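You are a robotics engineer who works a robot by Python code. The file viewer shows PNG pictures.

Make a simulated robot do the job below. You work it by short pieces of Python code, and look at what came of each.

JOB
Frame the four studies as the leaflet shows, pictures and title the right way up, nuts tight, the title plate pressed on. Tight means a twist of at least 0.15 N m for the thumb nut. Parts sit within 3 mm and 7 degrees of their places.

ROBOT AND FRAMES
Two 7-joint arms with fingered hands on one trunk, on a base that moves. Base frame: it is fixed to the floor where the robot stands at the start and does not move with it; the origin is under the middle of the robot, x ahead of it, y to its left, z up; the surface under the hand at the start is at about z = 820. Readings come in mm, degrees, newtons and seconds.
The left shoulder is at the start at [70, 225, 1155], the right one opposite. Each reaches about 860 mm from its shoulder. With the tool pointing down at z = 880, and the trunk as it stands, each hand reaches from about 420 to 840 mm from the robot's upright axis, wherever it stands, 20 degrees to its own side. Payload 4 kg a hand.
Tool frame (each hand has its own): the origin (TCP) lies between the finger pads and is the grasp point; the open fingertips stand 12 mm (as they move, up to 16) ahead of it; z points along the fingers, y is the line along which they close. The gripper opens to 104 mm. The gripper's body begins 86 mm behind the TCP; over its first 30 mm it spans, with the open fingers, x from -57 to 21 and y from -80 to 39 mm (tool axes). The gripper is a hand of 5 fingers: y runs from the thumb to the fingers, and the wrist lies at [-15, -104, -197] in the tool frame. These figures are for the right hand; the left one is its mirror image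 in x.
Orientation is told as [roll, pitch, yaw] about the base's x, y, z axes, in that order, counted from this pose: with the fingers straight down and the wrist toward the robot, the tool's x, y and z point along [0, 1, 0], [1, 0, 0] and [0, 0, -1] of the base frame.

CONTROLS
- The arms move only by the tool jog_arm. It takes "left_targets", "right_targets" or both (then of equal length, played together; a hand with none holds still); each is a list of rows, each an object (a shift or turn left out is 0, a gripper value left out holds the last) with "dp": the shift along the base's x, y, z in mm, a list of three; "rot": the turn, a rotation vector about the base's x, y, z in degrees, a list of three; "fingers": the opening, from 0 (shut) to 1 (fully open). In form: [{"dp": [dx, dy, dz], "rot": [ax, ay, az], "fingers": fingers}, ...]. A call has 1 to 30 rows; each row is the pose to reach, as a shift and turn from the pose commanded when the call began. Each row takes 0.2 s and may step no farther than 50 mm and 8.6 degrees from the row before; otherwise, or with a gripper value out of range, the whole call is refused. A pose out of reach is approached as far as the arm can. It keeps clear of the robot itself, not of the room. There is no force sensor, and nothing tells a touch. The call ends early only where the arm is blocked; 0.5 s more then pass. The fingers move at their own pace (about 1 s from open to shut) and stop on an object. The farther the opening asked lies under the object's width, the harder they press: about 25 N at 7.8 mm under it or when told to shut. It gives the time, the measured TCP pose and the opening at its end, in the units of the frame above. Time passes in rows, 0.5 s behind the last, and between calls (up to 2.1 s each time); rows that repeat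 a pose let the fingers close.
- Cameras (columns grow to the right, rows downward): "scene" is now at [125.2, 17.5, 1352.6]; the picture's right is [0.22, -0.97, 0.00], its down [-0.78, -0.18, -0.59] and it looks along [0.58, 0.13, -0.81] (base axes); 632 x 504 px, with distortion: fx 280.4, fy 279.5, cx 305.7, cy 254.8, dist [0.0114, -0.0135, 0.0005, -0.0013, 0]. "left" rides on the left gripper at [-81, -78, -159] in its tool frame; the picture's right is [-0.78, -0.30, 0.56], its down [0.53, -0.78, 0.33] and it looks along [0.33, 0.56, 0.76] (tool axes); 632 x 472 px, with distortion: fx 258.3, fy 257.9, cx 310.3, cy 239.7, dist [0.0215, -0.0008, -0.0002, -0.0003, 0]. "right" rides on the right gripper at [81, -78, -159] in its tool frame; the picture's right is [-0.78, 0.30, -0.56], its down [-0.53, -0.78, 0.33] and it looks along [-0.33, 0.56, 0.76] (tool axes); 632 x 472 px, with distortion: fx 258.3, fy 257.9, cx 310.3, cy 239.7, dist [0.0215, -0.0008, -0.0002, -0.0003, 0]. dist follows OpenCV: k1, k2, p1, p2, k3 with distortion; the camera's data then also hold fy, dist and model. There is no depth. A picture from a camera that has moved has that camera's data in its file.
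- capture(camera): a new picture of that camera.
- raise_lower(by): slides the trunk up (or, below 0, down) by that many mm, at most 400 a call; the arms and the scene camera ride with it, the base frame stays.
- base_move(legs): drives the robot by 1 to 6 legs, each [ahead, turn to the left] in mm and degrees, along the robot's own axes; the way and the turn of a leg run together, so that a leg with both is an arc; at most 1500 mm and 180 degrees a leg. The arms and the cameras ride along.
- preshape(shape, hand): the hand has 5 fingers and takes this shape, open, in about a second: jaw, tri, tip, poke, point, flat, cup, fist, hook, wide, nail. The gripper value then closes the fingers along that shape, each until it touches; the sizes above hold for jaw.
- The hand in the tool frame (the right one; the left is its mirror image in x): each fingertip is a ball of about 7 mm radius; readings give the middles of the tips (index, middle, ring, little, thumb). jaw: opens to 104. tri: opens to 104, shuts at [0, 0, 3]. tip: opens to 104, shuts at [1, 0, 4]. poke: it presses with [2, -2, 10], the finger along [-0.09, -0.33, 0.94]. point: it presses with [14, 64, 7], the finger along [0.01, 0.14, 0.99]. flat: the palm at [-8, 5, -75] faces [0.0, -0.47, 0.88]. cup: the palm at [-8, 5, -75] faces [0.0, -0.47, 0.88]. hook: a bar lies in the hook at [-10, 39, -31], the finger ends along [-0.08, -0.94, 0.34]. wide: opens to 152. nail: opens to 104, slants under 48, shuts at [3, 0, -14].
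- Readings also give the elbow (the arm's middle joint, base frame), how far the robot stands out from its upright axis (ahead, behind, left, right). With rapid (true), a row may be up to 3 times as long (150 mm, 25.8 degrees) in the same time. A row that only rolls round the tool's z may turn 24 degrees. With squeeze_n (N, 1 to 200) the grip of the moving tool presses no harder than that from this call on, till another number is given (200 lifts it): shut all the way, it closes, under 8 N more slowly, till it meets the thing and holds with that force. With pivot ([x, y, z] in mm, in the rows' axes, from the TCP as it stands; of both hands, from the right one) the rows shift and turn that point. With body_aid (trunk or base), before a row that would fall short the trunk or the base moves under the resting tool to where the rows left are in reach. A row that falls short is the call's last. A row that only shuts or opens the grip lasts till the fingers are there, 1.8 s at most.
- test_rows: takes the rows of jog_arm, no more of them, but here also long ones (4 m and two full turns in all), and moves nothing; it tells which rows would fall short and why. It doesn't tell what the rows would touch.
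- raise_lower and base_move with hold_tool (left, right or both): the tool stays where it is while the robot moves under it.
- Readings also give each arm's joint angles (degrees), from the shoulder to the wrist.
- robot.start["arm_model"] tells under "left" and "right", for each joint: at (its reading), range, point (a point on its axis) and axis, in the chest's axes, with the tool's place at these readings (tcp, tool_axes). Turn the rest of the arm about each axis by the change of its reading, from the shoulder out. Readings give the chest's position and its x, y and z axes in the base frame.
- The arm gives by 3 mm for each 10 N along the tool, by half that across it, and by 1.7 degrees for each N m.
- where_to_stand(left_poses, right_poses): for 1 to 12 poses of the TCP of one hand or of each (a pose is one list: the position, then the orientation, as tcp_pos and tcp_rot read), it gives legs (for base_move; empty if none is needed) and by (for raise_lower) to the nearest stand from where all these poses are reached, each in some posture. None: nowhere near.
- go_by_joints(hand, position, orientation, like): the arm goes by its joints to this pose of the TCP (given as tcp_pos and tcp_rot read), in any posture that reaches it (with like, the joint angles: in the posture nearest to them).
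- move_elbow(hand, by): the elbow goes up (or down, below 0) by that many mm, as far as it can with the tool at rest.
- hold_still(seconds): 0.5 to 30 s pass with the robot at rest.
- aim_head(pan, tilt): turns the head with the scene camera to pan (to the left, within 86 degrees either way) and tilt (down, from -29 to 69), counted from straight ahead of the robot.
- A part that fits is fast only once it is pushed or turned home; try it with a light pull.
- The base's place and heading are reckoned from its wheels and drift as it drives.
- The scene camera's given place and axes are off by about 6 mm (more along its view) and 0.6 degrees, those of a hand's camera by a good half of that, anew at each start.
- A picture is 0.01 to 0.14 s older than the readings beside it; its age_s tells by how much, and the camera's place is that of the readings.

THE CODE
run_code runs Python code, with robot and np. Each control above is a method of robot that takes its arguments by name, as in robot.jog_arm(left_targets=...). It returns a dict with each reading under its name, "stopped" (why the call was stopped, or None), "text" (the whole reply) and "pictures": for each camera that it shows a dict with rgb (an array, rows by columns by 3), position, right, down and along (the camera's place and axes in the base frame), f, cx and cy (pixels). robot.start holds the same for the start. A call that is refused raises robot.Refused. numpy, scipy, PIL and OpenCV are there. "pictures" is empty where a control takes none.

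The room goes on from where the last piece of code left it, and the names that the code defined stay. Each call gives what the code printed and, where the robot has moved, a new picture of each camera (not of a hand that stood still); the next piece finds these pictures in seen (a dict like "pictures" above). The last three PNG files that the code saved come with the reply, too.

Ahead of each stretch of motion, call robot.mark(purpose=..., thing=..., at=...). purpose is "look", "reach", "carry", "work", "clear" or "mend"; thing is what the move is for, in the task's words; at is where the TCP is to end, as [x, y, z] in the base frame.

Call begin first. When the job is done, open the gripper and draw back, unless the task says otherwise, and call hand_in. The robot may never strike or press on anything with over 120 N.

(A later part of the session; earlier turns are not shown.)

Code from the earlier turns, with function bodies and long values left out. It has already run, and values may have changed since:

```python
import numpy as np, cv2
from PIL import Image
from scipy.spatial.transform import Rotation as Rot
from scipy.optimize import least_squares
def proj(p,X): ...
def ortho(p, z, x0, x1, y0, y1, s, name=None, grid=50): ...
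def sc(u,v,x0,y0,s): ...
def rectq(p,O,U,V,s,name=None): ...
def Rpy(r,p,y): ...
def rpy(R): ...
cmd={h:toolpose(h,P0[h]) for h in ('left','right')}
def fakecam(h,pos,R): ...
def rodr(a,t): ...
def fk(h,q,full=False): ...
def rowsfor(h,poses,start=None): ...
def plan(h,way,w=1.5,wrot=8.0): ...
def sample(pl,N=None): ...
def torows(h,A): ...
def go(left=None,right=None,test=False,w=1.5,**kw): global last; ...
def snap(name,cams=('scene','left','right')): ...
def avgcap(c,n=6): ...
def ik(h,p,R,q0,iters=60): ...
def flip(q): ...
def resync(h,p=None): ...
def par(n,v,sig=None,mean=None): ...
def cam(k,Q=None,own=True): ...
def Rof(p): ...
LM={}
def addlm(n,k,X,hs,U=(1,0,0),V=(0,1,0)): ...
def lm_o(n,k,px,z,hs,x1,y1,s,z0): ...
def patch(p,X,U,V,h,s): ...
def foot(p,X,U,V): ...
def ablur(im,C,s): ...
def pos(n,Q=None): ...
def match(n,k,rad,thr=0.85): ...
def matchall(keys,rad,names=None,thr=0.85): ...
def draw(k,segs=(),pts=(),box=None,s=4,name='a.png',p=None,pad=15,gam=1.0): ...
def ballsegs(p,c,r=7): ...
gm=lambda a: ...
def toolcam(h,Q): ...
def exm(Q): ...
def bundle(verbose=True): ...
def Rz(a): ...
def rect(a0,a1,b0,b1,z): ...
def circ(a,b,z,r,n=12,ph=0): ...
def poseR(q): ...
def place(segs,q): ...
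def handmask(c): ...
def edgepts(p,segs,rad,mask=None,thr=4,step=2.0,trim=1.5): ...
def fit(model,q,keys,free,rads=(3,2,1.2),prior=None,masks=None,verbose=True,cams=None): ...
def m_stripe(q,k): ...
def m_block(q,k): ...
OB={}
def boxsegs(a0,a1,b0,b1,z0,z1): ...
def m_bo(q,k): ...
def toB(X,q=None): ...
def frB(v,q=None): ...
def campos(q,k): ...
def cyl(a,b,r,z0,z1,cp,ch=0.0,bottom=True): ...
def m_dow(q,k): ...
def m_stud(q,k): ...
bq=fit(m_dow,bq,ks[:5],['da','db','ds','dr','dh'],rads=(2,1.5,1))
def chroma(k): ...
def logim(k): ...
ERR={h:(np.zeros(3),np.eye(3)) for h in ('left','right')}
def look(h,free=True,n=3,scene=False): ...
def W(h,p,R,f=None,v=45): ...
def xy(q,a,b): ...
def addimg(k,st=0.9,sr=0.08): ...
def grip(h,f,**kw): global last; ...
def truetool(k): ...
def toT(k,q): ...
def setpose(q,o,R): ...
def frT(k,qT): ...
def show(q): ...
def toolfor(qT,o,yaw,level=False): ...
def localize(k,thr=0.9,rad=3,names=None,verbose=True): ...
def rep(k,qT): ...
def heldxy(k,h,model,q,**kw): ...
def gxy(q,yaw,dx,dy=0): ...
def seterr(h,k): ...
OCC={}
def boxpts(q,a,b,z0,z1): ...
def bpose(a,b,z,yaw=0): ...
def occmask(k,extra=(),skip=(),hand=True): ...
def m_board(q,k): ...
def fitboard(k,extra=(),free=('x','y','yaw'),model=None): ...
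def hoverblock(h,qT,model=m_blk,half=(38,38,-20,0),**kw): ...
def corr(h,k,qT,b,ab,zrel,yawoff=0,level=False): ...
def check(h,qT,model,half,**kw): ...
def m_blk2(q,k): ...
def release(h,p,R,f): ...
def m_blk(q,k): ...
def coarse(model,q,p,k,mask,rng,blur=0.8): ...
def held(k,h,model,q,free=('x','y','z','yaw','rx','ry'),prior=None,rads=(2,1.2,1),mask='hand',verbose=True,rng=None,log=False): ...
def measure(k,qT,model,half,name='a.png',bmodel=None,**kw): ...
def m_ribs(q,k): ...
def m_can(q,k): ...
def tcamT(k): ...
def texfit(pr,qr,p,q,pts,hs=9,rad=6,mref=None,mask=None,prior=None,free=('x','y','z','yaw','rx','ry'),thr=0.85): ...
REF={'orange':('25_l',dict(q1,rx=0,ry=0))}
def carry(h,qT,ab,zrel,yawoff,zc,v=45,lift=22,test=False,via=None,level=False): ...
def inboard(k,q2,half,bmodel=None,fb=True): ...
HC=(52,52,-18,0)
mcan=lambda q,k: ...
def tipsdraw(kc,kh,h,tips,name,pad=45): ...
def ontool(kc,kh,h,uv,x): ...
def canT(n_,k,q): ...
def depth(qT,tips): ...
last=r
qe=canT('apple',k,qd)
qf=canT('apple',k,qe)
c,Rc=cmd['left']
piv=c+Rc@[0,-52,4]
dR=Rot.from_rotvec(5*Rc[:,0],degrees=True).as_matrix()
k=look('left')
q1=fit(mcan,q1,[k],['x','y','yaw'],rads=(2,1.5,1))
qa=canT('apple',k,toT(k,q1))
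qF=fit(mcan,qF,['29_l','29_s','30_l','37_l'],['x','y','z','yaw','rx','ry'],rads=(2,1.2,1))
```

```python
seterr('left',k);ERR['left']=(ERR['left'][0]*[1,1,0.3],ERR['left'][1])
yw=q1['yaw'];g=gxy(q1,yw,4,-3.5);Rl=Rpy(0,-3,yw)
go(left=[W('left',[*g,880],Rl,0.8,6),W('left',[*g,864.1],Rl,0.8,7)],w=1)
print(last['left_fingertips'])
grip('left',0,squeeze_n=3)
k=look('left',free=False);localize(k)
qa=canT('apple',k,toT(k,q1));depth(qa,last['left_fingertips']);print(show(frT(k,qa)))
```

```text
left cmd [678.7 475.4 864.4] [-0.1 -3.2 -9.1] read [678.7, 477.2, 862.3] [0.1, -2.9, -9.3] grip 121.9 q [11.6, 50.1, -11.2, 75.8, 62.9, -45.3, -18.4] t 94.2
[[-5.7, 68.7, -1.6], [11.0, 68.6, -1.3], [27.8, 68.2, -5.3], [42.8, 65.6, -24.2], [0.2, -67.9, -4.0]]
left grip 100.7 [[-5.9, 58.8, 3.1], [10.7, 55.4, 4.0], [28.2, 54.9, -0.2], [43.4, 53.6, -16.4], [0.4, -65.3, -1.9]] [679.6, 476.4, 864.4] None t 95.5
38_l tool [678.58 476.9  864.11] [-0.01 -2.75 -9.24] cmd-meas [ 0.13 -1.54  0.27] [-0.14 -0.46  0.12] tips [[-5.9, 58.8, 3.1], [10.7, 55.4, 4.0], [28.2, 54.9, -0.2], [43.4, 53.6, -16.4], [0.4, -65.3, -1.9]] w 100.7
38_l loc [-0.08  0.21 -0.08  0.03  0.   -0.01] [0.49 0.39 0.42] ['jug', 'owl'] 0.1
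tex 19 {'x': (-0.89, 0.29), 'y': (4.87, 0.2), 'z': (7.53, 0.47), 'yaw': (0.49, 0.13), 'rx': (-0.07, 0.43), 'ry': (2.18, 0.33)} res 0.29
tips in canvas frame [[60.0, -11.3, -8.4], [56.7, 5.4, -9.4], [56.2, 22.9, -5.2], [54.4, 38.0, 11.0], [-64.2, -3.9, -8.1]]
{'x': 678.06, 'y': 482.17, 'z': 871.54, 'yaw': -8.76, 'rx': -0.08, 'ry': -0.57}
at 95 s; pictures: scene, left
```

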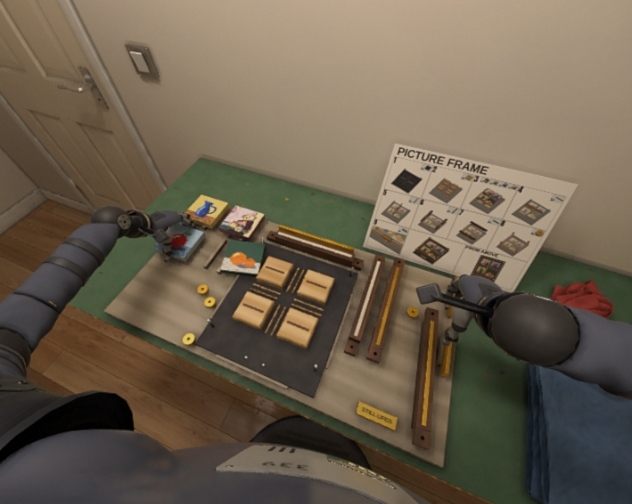

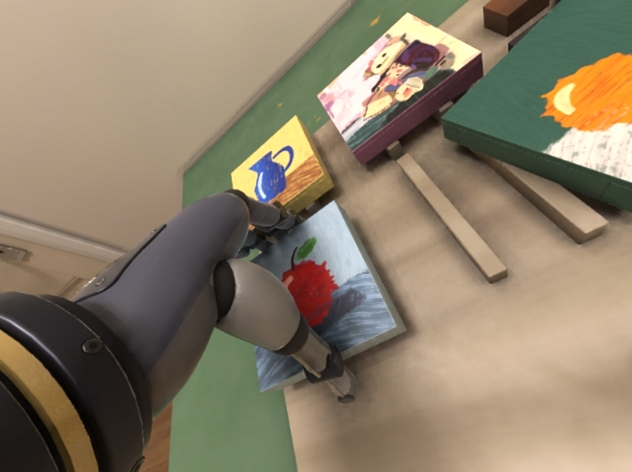

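```python
c=cmd['left'][0];u=Rz(yw)@[1,0,0]
go(left=[(c+[0,0,5]+2*u,None,None,4),(c+[0,0,5]+8*u,None,None,4)],w=0.6)
k=look('left');qb=canT('apple',k,qa);depth(qb,last['left_fingertips']);print(show(frT(k,qb)))
r=robot.hold_still(seconds=1.0);last=r
k=look('left');qc=canT('apple',k,qb);depth(qc,last['left_fingertips']);print(show(frT(k,qc)))
```

```text
left cmd [686.6 474.1 869.4] [-0.1 -3.2 -9.1] read [687.2, 474.0, 868.3] [0.1, -2.8, -9.4] grip 95.8 q [13.6, 49.6, -11.9, 75.2, 62.3, -46.4, -17.9] t 96.6
39_l tool [687.71 474.94 868.25] [-0.07 -2.9  -9.21] cmd-meas [-1.1  -0.87  1.13] [-0.06 -0.33  0.1 ] tips [[-5.9, 58.8, 3.1], [10.7, 55.4, 4.0], [26.2, 55.0, -0.5], [42.8, 51.0, -16.8], [0.3, -60.0, 1.1]] w 95.8
tex 17 {'x': (0.83, 0.34), 'y': (4.95, 0.21), 'z': (7.09, 0.54), 'yaw': (0.55, 0.18), 'rx': (0.77, 0.53), 'ry': (2.81, 0.4)} res 0.3
tips in canvas frame [[58.3, -11.5, -7.2], [55.1, 5.1, -8.5], [54.6, 20.7, -4.2], [50.0, 37.5, 11.7], [-60.4, -4.2, -11.1]]
{'x': 688.97, 'y': 479.75, 'z': 875.36, 'yaw': -8.67, 'rx': 0.67, 'ry': -0.09}
40_l tool [687.48 475.4  868.47] [-0.03 -2.94 -9.17] cmd-meas [-0.88 -1.34  0.91] [-0.09 -0.28  0.05] tips [[-5.9, 58.8, 3.1], [10.7, 55.4, 4.0], [26.2, 55.0, -0.5], [42.8, 51.0, -16.8], [0.3, -60.0, 1.1]] w 95.8
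tex 17 {'x': (0.8, 0.34), 'y': (4.92, 0.21), 'z': (7.21, 0.55), 'yaw': (0.56, 0.18), 'rx': (0.9, 0.53), 'ry': (2.89, 0.41)} res 0.26
tips in canvas frame [[58.3, -11.5, -7.2], [55.2, 5.1, -8.5], [54.7, 20.7, -4.3], [50.0, 37.6, 11.5], [-60.3, -4.2, -11.3]]
{'x': 688.69, 'y': 480.19, 'z': 875.71, 'yaw': -8.61, 'rx': 0.84, 'ry': -0.04}
at 98 s; pictures: scene, left
```

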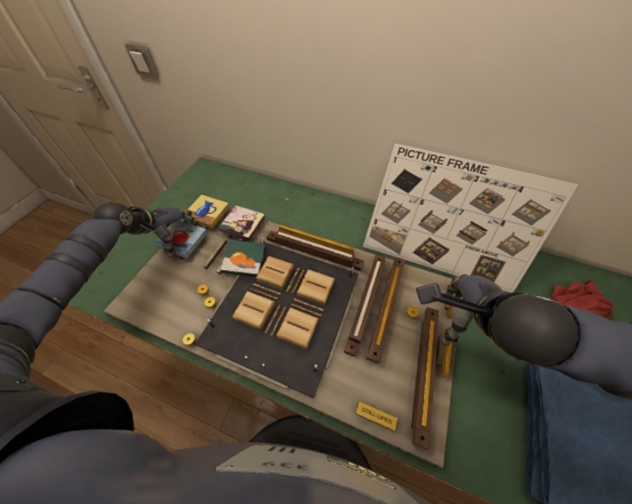

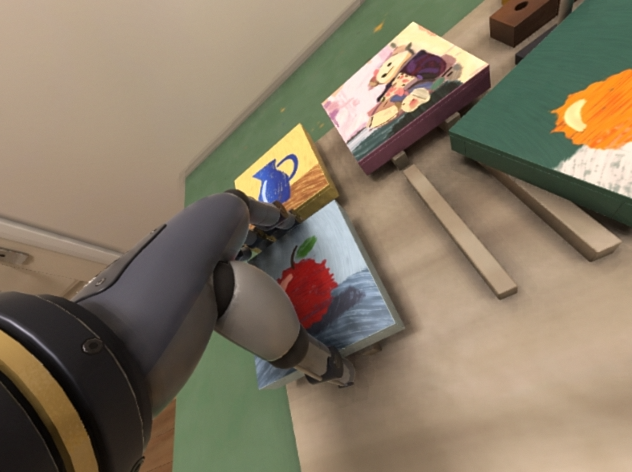

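```python
robot.mark(purpose='carry',thing='study of the apple to the far right block',at=[*map(float,frB([59,-65,18]))])
c=cmd['left'][0]
go(left=[(c+[0,0,25],None,None,12),(c+[-5,-8,42],None,None,14)],w=1.5)
k=look('left');qd=canT('apple',k,qc);depth(qd,last['left_fingertips']);print(show(frT(k,qd)))
if abs(qd['z']-qc['z'])<0.8 and abs(qd['ry']-qc['ry'])<1:
    ERR['left']=(np.array([-0.8,-1,1.2]),np.eye(3))
    t,R=toolfor(qd,frB([60,-60,46]),bq['yaw'],True);c=cmd['left'][0]
    go(left=[W('left',[650,250,913],R,None,38),W('left',[t[0]+3,t[1]+20,912],R,None,38),W('left',[t[0],t[1],900],R,None,20),W('left',t,R,None,12)],w=2)
    k=look('left');LM['sTR']['gone']=True;localize(k);qe=canT('apple',k,qd);depth(qe,last['left_fingertips'])
    b=inboard(k,qe,HC)
```

```text
left cmd [681.6 466.1 911.4] [-0.1 -3.2 -9.1] read [682.4, 468.9, 910.7] [0.1, -2.8, -9.3] grip 95.8 q [11.8, 53.5, -9.8, 83.1, 61.4, -50.4, -11.6] t 99.1
41_l tool [682.23 467.7  910.66] [-0.04 -3.01 -9.14] cmd-meas [-0.62 -1.64  0.72] [-0.08 -0.21  0.02] tips [[-5.9, 58.8, 3.1], [10.7, 55.4, 4.0], [26.2, 55.0, -0.5], [42.8, 51.0, -16.8], [0.3, -60.0, 1.1]] w 95.8
tex 17 {'x': (0.79, 0.34), 'y': (4.89, 0.21), 'z': (7.21, 0.54), 'yaw': (0.53, 0.17), 'rx': (0.96, 0.52), 'ry': (3.0, 0.4)} res 0.3
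tips in canvas frame [[58.4, -11.4, -7.1], [55.2, 5.2, -8.4], [54.7, 20.7, -4.2], [50.0, 37.6, 11.6], [-60.3, -4.2, -11.4]]
{'x': 683.42, 'y': 472.47, 'z': 917.9, 'yaw': -8.61, 'rx': 0.89, 'ry': -0.01}
left cmd [616.4  59.3 887.3] [ -0.9  -3.  -10.4] read [618.0, 58.6, 886.2] [-0.7, -3.1, -10.4] grip 95.8 q [12.6, 15.2, -38.0, 109.3, 0.1, -74.4, 32.6] t 102.3
42_l tool [617.73  59.79 887.65] [ -0.93  -3.09 -10.42] cmd-meas [-1.32 -0.46 -0.31] [ 0.01  0.08 -0.  ] tips [[-5.9, 58.8, 3.1], [10.7, 55.4, 4.0], [26.2, 55.0, -0.5], [42.8, 51.0, -16.8], [0.3, -60.0, 1.1]] w 95.8
42_l loc [ 0.41  0.09  0.38 -0.   -0.04  0.  ] [0.41 0.37 0.41] ['h2', 'h4', 'w2', 'w3', 'w4', 'lf5'] 0.11
tex 17 {'x': (0.91, 0.34), 'y': (4.94, 0.26), 'z': (6.91, 0.6), 'yaw': (0.61, 0.14), 'rx': (1.78, 0.42), 'ry': (3.09, 0.4)} res 0.25
tips in canvas frame [[58.2, -11.7, -6.5], [55.1, 4.9, -8.1], [54.6, 20.6, -4.1], [49.9, 37.7, 11.4], [-60.4, -4.3, -11.2]]
{'x': (569.55, 0.03), 'y': (134.95, 0.08), 'yaw': (-10.06, 0.02)} {'42_l': (250, 0.17)}
part in board [ 61.61 -60.35  47.66] yaw 0.21 tilt 0.83 -0.02 | by landmarks [ 61.2  -60.22  47.66]
at 102 s; pictures: scene, left
```

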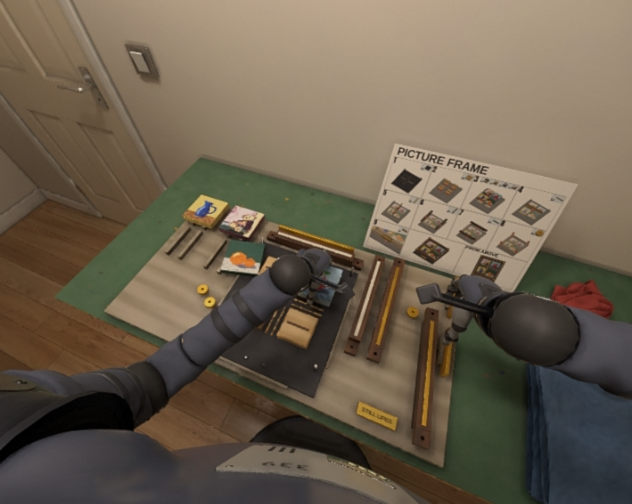

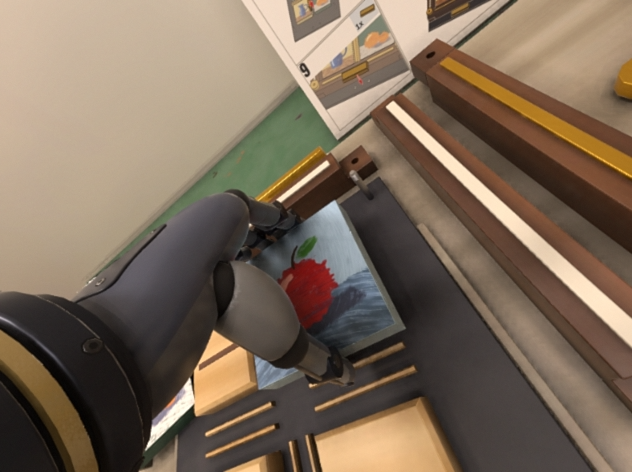

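```python
p_,R_=corr('left',k,qe,dict(bq,x=569.7,y=134.8),(60.3,-60),24)
go(left=[(p_+[0,0,20],R_,None,4),(p_+[0,0,-0.5],R_,None,5)],w=1)
k=look('left',free=False);localize(k);qf=canT('apple',k,qe);depth(qf,last['left_fingertips'])
b=inboard(k,qf,HC)
```

```text
left cmd [615.5  59.9 863.2] [ -0.9  -3.  -10.5] read [617.7, 60.3, 863.8] [-0.8, -3.1, -10.4] grip 95.6 q [11.1, 15.3, -38.4, 106.4, -1.0, -70.3, 33.1] t 104.0
43_l tool [617.44  59.8  864.18] [ -0.91  -3.16 -10.42] cmd-meas [-1.98  0.06 -1.  ] [ 0.01  0.16 -0.1 ] tips [[-5.9, 58.8, 3.1], [10.7, 55.4, 4.0], [26.2, 55.0, -0.5], [42.8, 51.0, -16.8], [0.3, -60.0, 1.1]] w 95.6
43_l loc [-0.24 -0.03 -0.55  0.01  0.01  0.01] [0.42 0.38 0.39] ['h4', 'w2', 'w4', 'lf5'] 0.14
tex 17 {'x': (0.66, 0.34), 'y': (4.95, 0.24), 'z': (7.38, 0.58), 'yaw': (0.65, 0.16), 'rx': (1.63, 0.46), 'ry': (3.34, 0.37)} res 0.32
tips in canvas frame [[58.5, -11.7, -6.8], [55.4, 4.9, -8.3], [54.9, 20.5, -4.3], [50.1, 37.6, 11.3], [-60.1, -4.3, -11.9]]
{'x': (570.26, 0.03), 'y': (134.44, 0.07), 'yaw': (-9.98, 0.02)} {'43_l': (248, 0.25)}
part in board [ 59.43 -60.32  23.64] yaw 0.16 tilt 0.68 0.2 | by landmarks [ 59.88 -60.48  23.64]
at 104 s; pictures: scene, left
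```

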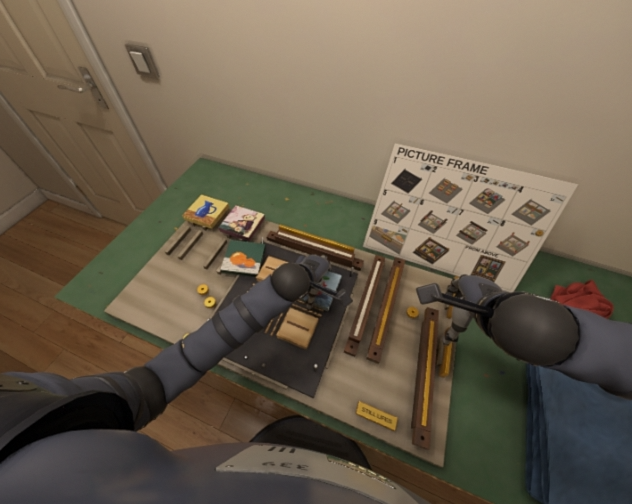

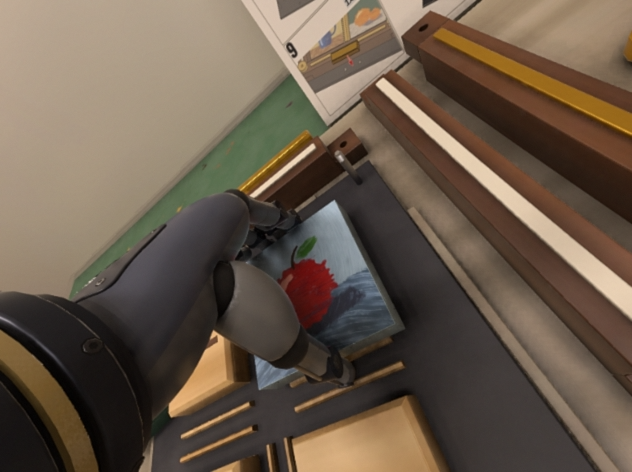

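```python
OCC['cTR']=boxpts(bpose(60,-60,24),52,52,-18,0)
robot.mark(purpose='clear',thing='study of the apple',at=[*map(float,p_[:2]),905])
grip('left',0.76)
def canpose(q,dx,s,dz=-7.5,lean=-3):
    Rc=poseR(q);return np.array([q[a] for a in 'xyz'])+Rc@[dx,s,dz],Rc@Rpy(0,lean,0)
t,R=canpose(qF,-3,32);c=cmd['left'][0]
robot.mark(purpose='mend',thing='study of the oranges: draw it clear of its neighbour',at=[*map(float,t)])
ERR['left']=(np.array([-1,-1,0.5]),np.eye(3))
go(left=[(c+[0,0,22],cmd['left'][1],None,10),(c+[5,20,50],cmd['left'][1],None,30),W('left',t+[-3,-20,50],R,None,45),W('left',t+[0,0,32],R,None,22),W('left',t+[0,0,21],R,None,12)])
k=look('left',scene=True);localize(k)
q1=fit(mcan,qF,[k],['x','y','yaw'],rads=(3,1.5,1));qo=fit(mcan,dict(OB['owl'],rx=0,ry=0),[k],['x','y'],rads=(2,1.5,1))
depth(toT(k,q1),last['left_fingertips']);depth(toT(k,qo),last['left_fingertips'])
qq=fit(mcan,bpose(60,-60,24),[k,k[:-1]+'s'],['x','y','z','yaw'],rads=(3,1.5,1));print(toB([qq[a] for a in 'xyz']))
```

```text
left grip 115.4 [[-6.5, 65.5, 0.4], [11.4, 65.2, 1.0], [25.9, 64.5, -3.9], [43.5, 62.1, -22.9], [-1.2, -64.8, -2.4]] [616.8, 61.5, 863.3] None t 105.8
left cmd [656.  311.4 885.2] [ 4.2 -4.   6.5] read [656.9, 312.6, 886.6] [4.3, -3.9, 6.1] grip 115.4 q [6.6, 35.2, -16.3, 106.1, 12.3, -66.3, 30.7] t 108.4
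44_l tool [657.81 312.84 884.07] [ 4.17 -3.95  6.15] cmd-meas [-1.77 -1.46  1.12] [ 0.02 -0.01  0.38] tips [[-6.5, 65.5, 0.4], [11.4, 65.2, 1.0], [25.9, 64.5, -3.9], [43.5, 62.1, -22.9], [-0.2, -65.2, -1.6]] w 115.4
44_l loc [ 0.88  0.01  0.77  0.   -0.04 -0.  ] [0.69 0.34 0.63] ['h1', 'w1'] 0.1
{'x': (664.09, 0.08), 'y': (281.0, 0.04), 'yaw': (6.48, 0.08)} {'44_l': (102, 0.14)}
{'x': (786.53, 0.12), 'y': (330.1, 0.08)} {'44_l': (92, 0.08)}
tips in canvas frame [[64.0, 26.7, 16.7], [63.8, 44.6, 16.1], [62.9, 59.1, 20.9], [59.5, 76.7, 39.8], [-66.6, 33.3, 11.8]]
tips in canvas frame [[-58.2, -27.0, 16.6], [-63.5, -9.9, 17.2], [-68.5, 3.3, 23.1], [-76.6, 17.8, 43.1], [-185.4, -57.1, 9.9]]
{'x': (614.56, 1.0), 'y': (63.84, 0.24), 'z': (878.18, 1.74), 'yaw': (-10.02, 0.3)} {'44_l': (0, None), '44_s': (67, 0.07)}
[ 56.32392223 -62.0096254   30.87858568]
at 108 s; pictures: scene, left
```

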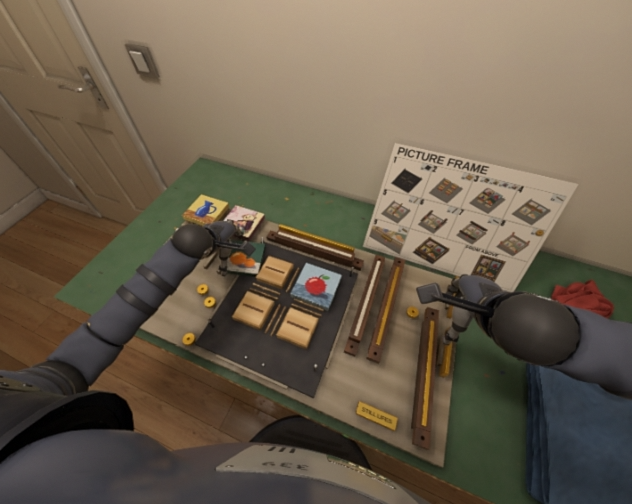

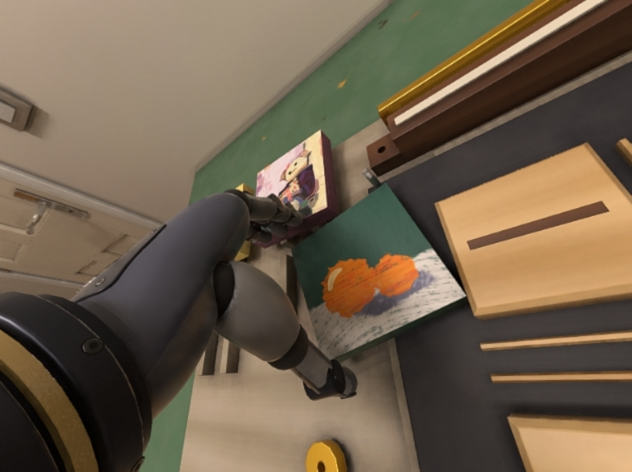

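```python
seterr('left',k)
t,R=canpose(q1,-3.9,32);nz=poseR(q1)[:,2]
go(left=[W('left',t+nz*17,R,None,4),W('left',t,R,None,7)],w=1)
print(last['left_fingertips'])
grip('left',0,squeeze_n=3)
k=look('left',free=False);localize(k)
qa=canT('orange',k,toT(k,q1));depth(qa,last['left_fingertips']);print(show(frT(k,qa)))
if abs(frT(k,qa)['z']-q1['z'])<2.5:
    c=cmd['left'][0];go(left=[(c+[-16,5,0.5],None,None,5)],w=1)
    k=look('left',free=False);localize(k)
    qb=canT('orange',k,qa);depth(qb,last['left_fingertips']);print(show(frT(k,qb)))
```

```text
left cmd [653.9 311.4 864. ] [ 4.2 -3.9  6.6] read [655.4, 312.4, 863.6] [4.2, -4.0, 6.6] grip 115.4 q [5.5, 33.8, -16.8, 103.3, 10.2, -63.2, 31.3] t 109.8
[[-6.5, 65.5, 0.4], [11.4, 65.2, 1.0], [25.9, 64.5, -3.9], [43.5, 62.1, -22.9], [-0.2, -65.2, -1.6]]
left grip 99.1 [[-6.1, 59.7, 1.8], [11.0, 58.2, 4.2], [26.7, 54.9, 0.1], [42.9, 52.7, -17.3], [0.2, -59.6, 2.1]] [655.3, 312.3, 864.1] None t 110.9
45_l tool [655.61 312.9  863.95] [ 4.35 -4.01  6.64] cmd-meas [-1.74 -1.54  0.02] [-0.15  0.05 -0.01] tips [[-6.1, 59.7, 1.8], [11.0, 58.2, 4.2], [26.7, 54.9, 0.1], [42.9, 52.7, -17.3], [0.2, -59.6, 2.1]] w 99.1
45_l loc [ 0.15 -0.23 -0.66 -0.01  0.01 -0.01] [0.73 0.33 0.59] ['h1', 'w1'] 0.4
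tex 16 {'x': (1.68, 0.22), 'y': (-31.47, 0.12), 'z': (9.06, 0.37), 'yaw': (-0.65, 0.19), 'rx': (-0.98, 0.47), 'ry': (4.08, 0.47)} res 1.03
tips in canvas frame [[58.4, 26.1, -6.3], [56.8, 43.3, -8.5], [53.1, 58.9, -4.4], [49.5, 74.7, 13.1], [-60.7, 31.2, -15.0]]
{'x': 660.67, 'y': 280.9, 'z': 870.02, 'yaw': 6.29, 'rx': 3.39, 'ry': 0.11}
left cmd [637.9 316.4 864.5] [ 4.2 -3.9  6.6] read [638.9, 317.0, 864.6] [4.2, -4.1, 6.6] grip 102.6 q [2.3, 35.3, -15.5, 106.5, 10.4, -63.1, 32.1] t 112.3
46_l tool [639.52 317.56 865.04] [ 4.23 -4.06  6.68] cmd-meas [-1.65 -1.21 -0.57] [-0.05  0.12 -0.04] tips [[-6.1, 59.7, 1.8], [11.7, 56.9, 3.0], [27.4, 51.4, -0.4], [42.2, 50.7, -16.4], [0.2, -59.6, 2.1]] w 102.6
46_l loc [-0.19 -0.88  0.03 -0.02 -0.01  0.  ] [0.3  0.31 0.24] ['owl', 'n1', 'h1', 'w1'] 0.22
tex 16 {'x': (1.58, 0.22), 'y': (-31.79, 0.12), 'z': (7.96, 0.37), 'yaw': (-0.56, 0.19), 'rx': (-0.87, 0.45), 'ry': (4.73, 0.46)} res 0.9
tips in canvas frame [[58.5, 26.3, -4.6], [55.6, 44.1, -5.7], [49.7, 59.7, -2.6], [47.5, 74.3, 13.5], [-60.5, 31.6, -14.6]]
{'x': 644.28, 'y': 284.69, 'z': 870.74, 'yaw': 6.47, 'rx': 3.37, 'ry': 0.69}
at 112 s; pictures: scene, left
```

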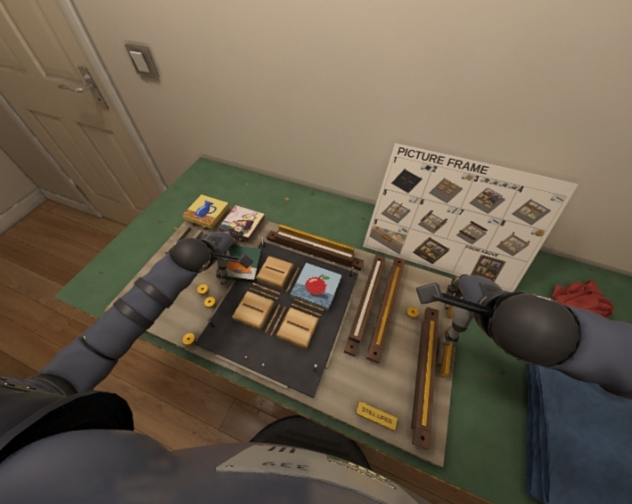

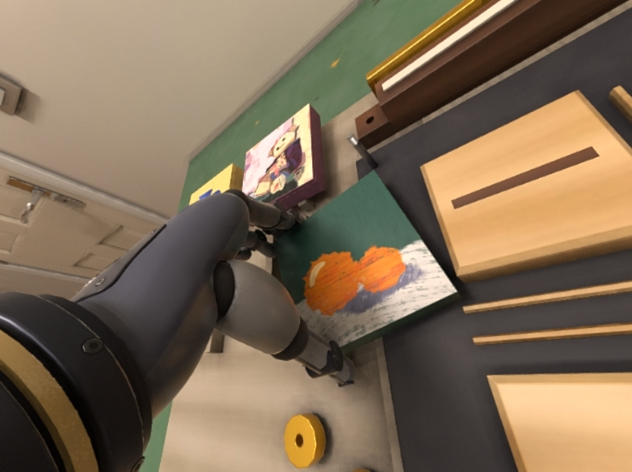

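```python
grip('left',0.79)
k=look('left');localize(k)
q1=fit(mcan,dict(qF,x=646,y=285),[k],['x','y','yaw'],rads=(4,2,1.2))
q1=fit(mcan,q1,[k],['x','y','z','yaw','rx','ry'],rads=(1.5,1),prior={'z':(868.9,.5),'rx':(4.17,.5),'ry':(-.97,.5)})
REF['orange']=(k,dict(q1));seterr('left',k)
t,R=canpose(q1,-2,-4,-7.3)
robot.mark(purpose='reach',thing='study of the oranges',at=[*map(float,t)])
go(left=[W('left',t,R,None,12)],w=1)
print(last['left_fingertips'])
grip('left',0,squeeze_n=3)
k=look('left',free=False);localize(k)
qa=canT('orange',k,toT(k,q1));depth(qa,last['left_fingertips']);print(show(frT(k,qa)))
```

```text
left grip 117.3 [[-5.2, 65.8, -0.7], [11.4, 66.6, -1.2], [27.4, 68.2, -5.1], [42.7, 64.5, -25.0], [0.0, -66.7, -3.0]] [639.0, 317.3, 864.5] None t 113.6
47_l tool [639.26 317.87 864.49] [ 4.29 -3.96  6.67] cmd-meas [-1.39 -1.52 -0.02] [-0.09  0.01 -0.04] tips [[-5.2, 65.8, -0.7], [11.4, 66.6, -1.2], [27.4, 68.2, -5.1], [42.7, 64.5, -25.0], [0.0, -66.7, -3.0]] w 117.3
47_l loc [-0.61 -0.78  0.02 -0.02 -0.    0.02] [0.29 0.31 0.24] ['owl', 'n1', 'h1', 'w1'] 0.21
{'x': (646.04, 0.07), 'y': (286.56, 0.04), 'yaw': (6.13, 0.08)} {'47_l': (79, 0.25)}
{'x': (646.08, 0.18), 'y': (286.6, 0.07), 'z': (868.53, 0.36), 'yaw': (6.14, 0.08), 'rx': (3.97, 0.32), 'ry': (-0.88, 0.32)} {'47_l': (75, 0.15)}
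left cmd [643.8 282.2 860.9] [ 3.9 -3.8  5.9] read [643.7, 282.4, 860.2] [4.3, -4.1, 5.6] grip 117.3 q [4.3, 31.4, -18.6, 106.1, 6.6, -65.0, 32.6] t 114.9
[[-6.0, 65.7, -0.4], [11.4, 66.6, -1.2], [27.4, 68.2, -5.1], [42.7, 64.5, -25.0], [0.0, -66.7, -3.0]]
left grip 106.3 [[-5.9, 57.2, 2.7], [11.4, 51.9, 4.9], [27.3, 51.9, 0.3], [43.1, 50.8, -16.5], [0.5, -66.6, -1.9]] [644.0, 282.5, 860.2] None t 116.0
48_l tool [644.92 283.14 860.54] [ 4.19 -3.98  5.67] cmd-meas [-1.11 -0.91  0.39] [-0.29  0.1   0.19] tips [[-5.9, 57.2, 2.7], [11.4, 51.9, 4.9], [27.3, 51.9, 0.3], [43.1, 50.8, -16.5], [0.5, -66.6, -1.9]] w 106.3
48_l loc [-0.6  -0.25 -0.17 -0.01  0.01  0.06] [0.29 0.24 0.47] ['h1', 'w1', 'sTL'] 0.15
tex 11 {'x': (0.08, 0.51), 'y': (5.65, 0.41), 'z': (7.38, 0.89), 'yaw': (3.04, 0.25), 'rx': (1.83, 0.67), 'ry': (5.57, 0.75)} res 0.47
tips in canvas frame [[57.1, -14.7, -4.1], [53.0, 2.8, -7.3], [53.4, 18.8, -3.1], [51.5, 35.1, 13.1], [-66.0, -2.0, -11.9]]
{'x': 643.23, 'y': 287.98, 'z': 868.11, 'yaw': 9.15, 'rx': 5.78, 'ry': 1.37}
at 116 s; pictures: scene, left
```

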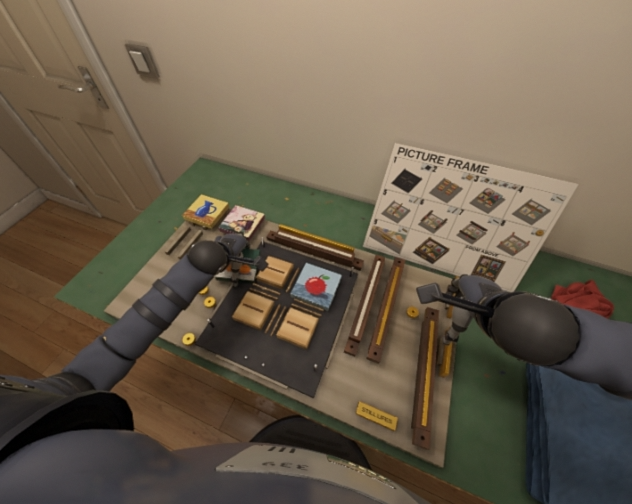

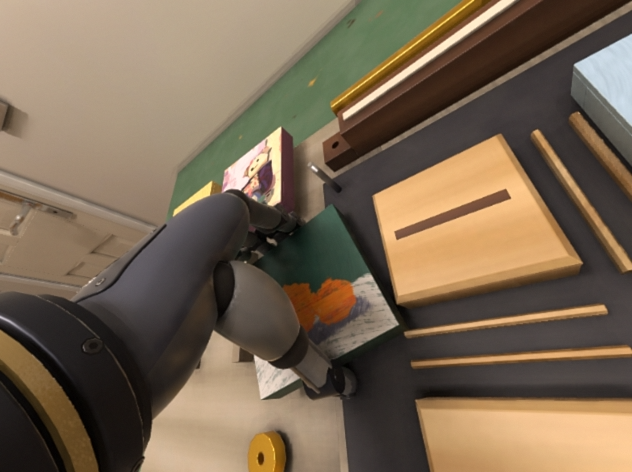

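```python
robot.mark(purpose='carry',thing='study of the oranges to the near right block',at=[*map(float,frB([-61,-65,18]))])
c=cmd['left'][0];go(left=[(c+[0,0,1],None,None,0.7),(c+[0,0,7],None,None,4)],w=0.8)
k=look('left');localize(k)
qb=canT('orange',k,qa);depth(qb,last['left_fingertips']);print(show(frT(k,qb)))
qb2,p=held(k,'left',mcan,qb,prior={'z':(qb['z'],1),'rx':(qb['rx'],1),'ry':(qb['ry'],1)},rng={})
draw(k,place(boxsegs(-51.1,51.1,-51.1,51.1,-18,0),qb),p=tcamT(k),name='a.png',pad=30,gam=0.7);
```

```text
left cmd [643.8 282.2 867.9] [ 3.9 -3.8  5.9] read [644.8, 283.0, 867.6] [4.4, -4.1, 5.6] grip 104.8 q [4.5, 31.7, -18.3, 107.0, 7.2, -66.1, 32.4] t 117.5
49_l tool [644.14 283.66 867.12] [ 4.28 -4.06  5.7 ] cmd-meas [-0.32 -1.42  0.81] [-0.39  0.17  0.16] tips [[-5.4, 55.3, 3.6], [10.5, 51.1, 4.0], [27.6, 49.4, 0.4], [42.9, 47.8, -15.1], [-1.1, -62.9, -0.5]] w 104.8
49_l loc [ 0.14  0.13 -0.24 -0.    0.01  0.  ] [0.3  0.25 0.52] ['h1', 'sTL'] 0.04
tex 11 {'x': (-1.03, 0.5), 'y': (5.32, 0.4), 'z': (7.36, 0.89), 'yaw': (3.8, 0.24), 'rx': (3.21, 0.66), 'ry': (6.69, 0.75)} res 0.65
tips in canvas frame [[56.4, -14.7, -3.6], [53.3, 1.4, -5.3], [52.4, 18.8, -2.7], [50.0, 35.0, 11.7], [-60.9, -3.1, -13.9]]
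{'x': 642.2, 'y': 288.37, 'z': 874.51, 'yaw': 9.97, 'rx': 7.21, 'ry': 2.35}
{'x': (-0.83, 0.13), 'y': (6.07, 0.1), 'z': (5.14, 0.23), 'yaw': (4.28, 0.08), 'rx': (2.95, 0.22), 'ry': (6.58, 0.19)} {'49_lT': (81, 0.1)}
a.png box [210, 173, 436, 426] scale 4
at 117 s; pictures: scene, left, a.png
```

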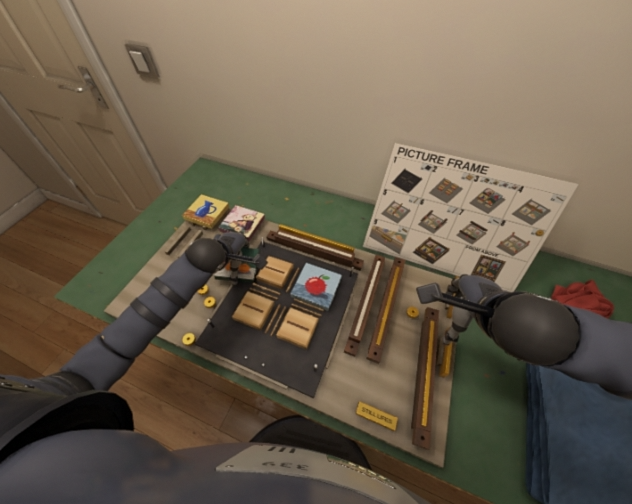

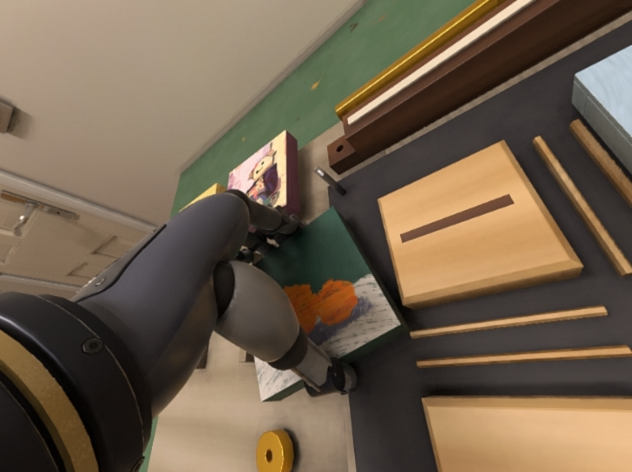

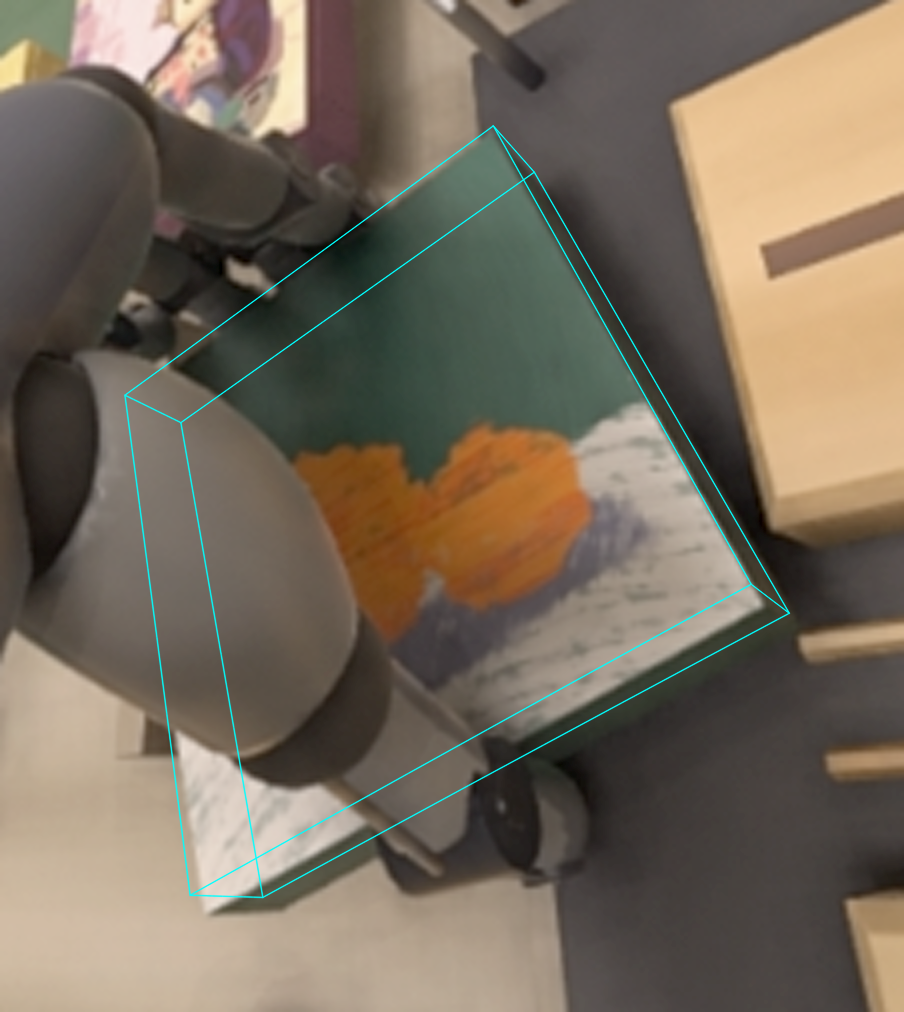

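```python
q25=fit(mcan,dict(OB['orange'],rx=0,ry=0),['25_l'],['x','y','yaw'],rads=(2,1.2,1))
REF['orange']=('25_l',q25)
qb=dict(qb,x=qb['x']-3)
qb=canT('orange',k,qb);depth(qb,last['left_fingertips']);print(show(frT(k,qb)))
qb2,p=held(k,'left',mcan,qb,prior={'z':(qb['z'],1),'rx':(qb['rx'],1),'ry':(qb['ry'],1)},rng={});depth(qb2,last['left_fingertips'])
qa=canT('orange','48_l',qb);print(show(frT('48_l',qa)))
draw(k,place(boxsegs(-51.1,51.1,-51.1,51.1,-18,0),qb),p=tcamT(k),name='a.png',pad=30,gam=0.7);
```

```text
{'x': (666.98, 0.05), 'y': (350.93, 0.08), 'yaw': (-9.81, 0.09)} {'25_l': (99, 0.28)}
tex 7 {'x': (-0.77, 0.66), 'y': (7.03, 0.56), 'z': (2.53, 1.26), 'yaw': (5.58, 0.46), 'rx': (8.69, 0.93), 'ry': (10.83, 0.97)} res 0.75
tips in canvas frame [[54.8, -17.0, 6.9], [52.3, -1.1, 3.6], [51.6, 16.5, 4.4], [48.5, 34.0, 17.1], [-61.1, -4.1, -13.3]]
{'x': 642.59, 'y': 290.49, 'z': 869.86, 'yaw': 12.01, 'rx': 12.58, 'ry': 6.36}
{'x': (-0.6, 0.25), 'y': (7.26, 0.16), 'z': (1.91, 0.62), 'yaw': (4.98, 0.15), 'rx': (8.25, 0.42), 'ry': (10.11, 0.57)} {'49_lT': (60, 0.07)}
tips in canvas frame [[54.7, -16.7, 6.6], [52.0, -0.8, 3.4], [51.2, 16.7, 4.4], [48.2, 34.1, 17.3], [-61.6, -4.7, -11.9]]
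tex 7 {'x': (3.02, 0.69), 'y': (9.66, 0.56), 'z': (-1.84, 1.32), 'yaw': (6.36, 0.47), 'rx': (12.62, 0.89), 'ry': (12.36, 0.99)} res 1.03
{'x': 646.3, 'y': 292.99, 'z': 859.43, 'yaw': 12.89, 'rx': 16.36, 'ry': 7.93}
a.png box [211, 183, 436, 429] scale 4
at 117 s; pictures: a.png
```

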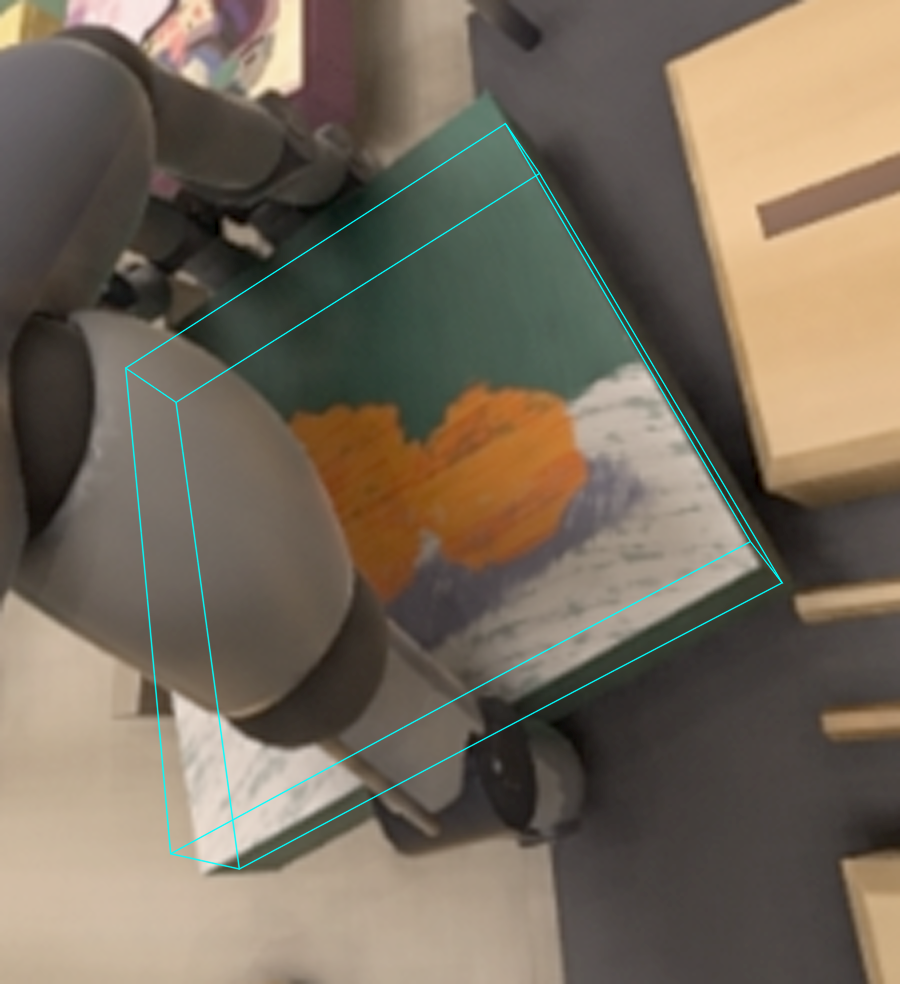

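```python
def pnp(p,q,X,U,prior=None,free=('x','y','z','yaw','rx','ry')):
    def rs(x):
        qq=dict(q);qq.update(zip(free,x));return np.r_[((proj(p,np.array(X)@poseR(qq).T+[qq[a] for a in 'xyz'])-U)/0.6).ravel(),[(qq[a]-m)/s for a,(m,s) in (prior or {}).items()]]
    so=least_squares(rs,[q[a] for a in free]);q=dict(q);q.update(zip(free,map(float,so.x)));print('pnp',show(q),so.fun.round(1));return q
w=51.1
qb=pnp(tcamT(k),dict(qb,rx=0,ry=3,z=7),[(w,-w,0),(-w,-w,0),(-w,w,0),(-w,-w,-18)],np.array([sc(*a,211,183,4) for a in [(487,90),(758,565),(201,873),(793,588)]]))
qb2,p=held(k,'left',mcan,qb,prior={'z':(qb['z'],1),'rx':(qb['rx'],1),'ry':(qb['ry'],1)},rng={});depth(qb2,last['left_fingertips']);print(show(frT(k,qb2)))
draw(k,place(boxsegs(-51.1,51.1,-51.1,51.1,-18,0),qb2),p=tcamT(k),name='a.png',pad=30,gam=0.7)
def toptex(p,q,s=5):
    R=poseR(q);return rectq(p,np.array([q[a] for a in 'xyz'])+R@[56,56,0],R@[0,-112,0],R@[-112,0,0],s)
Image.fromarray(np.hstack([toptex(tcamT(k),qb2),toptex(cam('25_l'),q25),toptex(cam('29_l'),qF)])).save('b.png')
```

```text
pnp {'x': -3.54, 'y': 5.76, 'z': 6.64, 'yaw': 3.72, 'rx': 2.59, 'ry': 4.44} [-0.1  0.1 -0.1  0.2 -0.1 -0.1  0.2 -0.2]
{'x': (-3.76, 0.08), 'y': (5.54, 0.09), 'z': (6.83, 0.19), 'yaw': (3.88, 0.07), 'rx': (2.71, 0.21), 'ry': (4.72, 0.17)} {'49_lT': (89, 0.06)}
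tips in canvas frame [[58.8, -15.2, -4.9], [55.8, 0.9, -6.3], [54.9, 18.3, -3.6], [53.1, 34.3, 11.1], [-58.7, -3.1, -11.1]]
{'x': 639.51, 'y': 288.36, 'z': 873.81, 'yaw': 9.92, 'rx': 6.7, 'ry': 0.37}
a.png box [210, 175, 439, 431] scale 4
at 117 s; pictures: a.png, b.png
```

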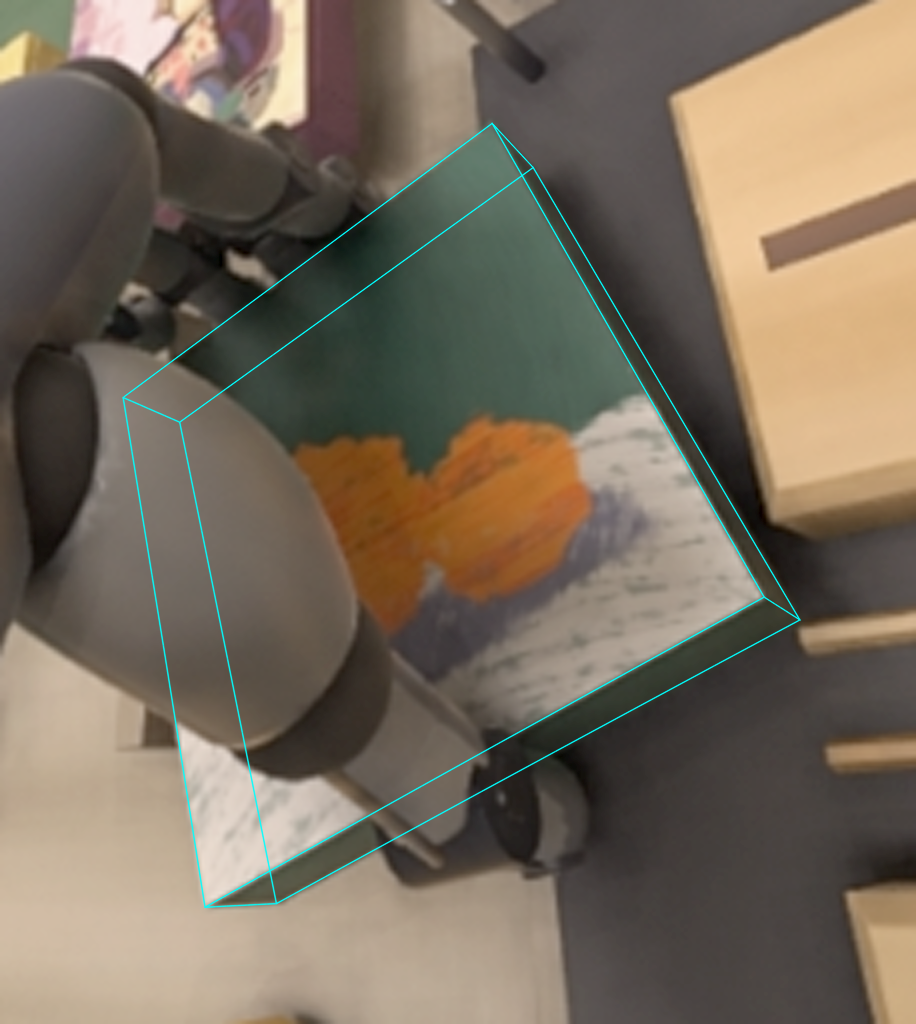

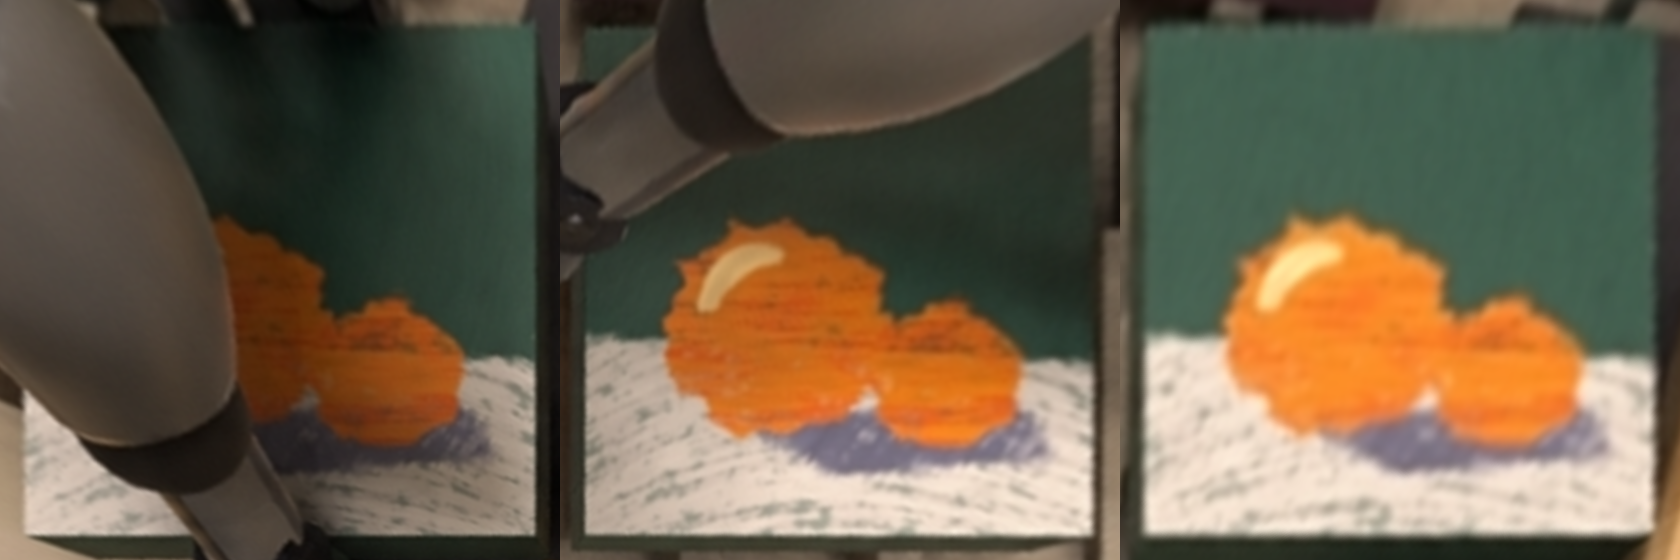

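```python
def canE(k,q,rng=None):
    q2,p=held(k,'left',mcan,q,prior={'z':(q['z'],1.5),'rx':(q['rx'],1.5),'ry':(q['ry'],1.5)},rng={'x':np.arange(-3,3.1,1),'y':np.arange(-2,2.1,1),'yaw':np.arange(-2,2.1,1)} if rng is None else rng)
    depth(q2,last['left_fingertips']);draw(k,place(boxsegs(-51.1,51.1,-51.1,51.1,-18,0),q2),p=p,name='a.png',pad=30,gam=0.7);return q2
c,Rc=cmd['left'];t,R=toolfor(qb2,frB([-60,-60,47]),bq['yaw'],True);print(t,rpy(R))
Rm=Rot.from_rotvec(Rot.from_matrix(R@Rc.T).as_rotvec()*0.4).as_matrix()@Rc
go(left=[(c+[0,0,20],None,None,12),(c+[-4,0,36],Rm,None,12)],w=1.5)
k=look('left');qc=canE(k,qb2);print(show(frT(k,qc)))
```

```text
[503.14804006  79.2455008  888.05272292] [ -2.39277051  -4.88320582 -13.62087872]
left cmd [639.8 282.2 903.9] [ 1.4 -4.  -1.9] read [642.0, 282.6, 903.6] [1.4, -4.0, -2.1] grip 104.8 q [5.2, 38.2, -16.6, 111.6, 20.2, -64.9, 26.5] t 118.9
50_l tool [642.34 281.84 902.57] [ 1.32 -4.14 -2.06] cmd-meas [-2.53  0.4   1.37] [0.03 0.13 0.14] tips [[-6.6, 56.4, 3.4], [10.5, 51.1, 4.0], [27.6, 49.4, 0.4], [42.9, 47.8, -15.1], [0.5, -63.0, -1.2]] w 104.8
{'x': (-3.53, 0.08), 'y': (5.82, 0.09), 'z': (6.19, 0.19), 'yaw': (3.54, 0.07), 'rx': (4.22, 0.21), 'ry': (4.78, 0.16)} {'50_lT': (90, 0.06)}
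tips in canvas frame [[59.6, -16.4, -3.4], [55.5, 0.9, -5.7], [54.5, 18.3, -3.4], [52.6, 34.7, 10.8], [-59.1, -2.4, -9.8]]
a.png box [209, 176, 438, 430] scale 4
{'x': 638.57, 'y': 287.65, 'z': 908.62, 'yaw': 1.58, 'rx': 5.28, 'ry': 0.56}
at 119 s; pictures: scene, left, a.png
```

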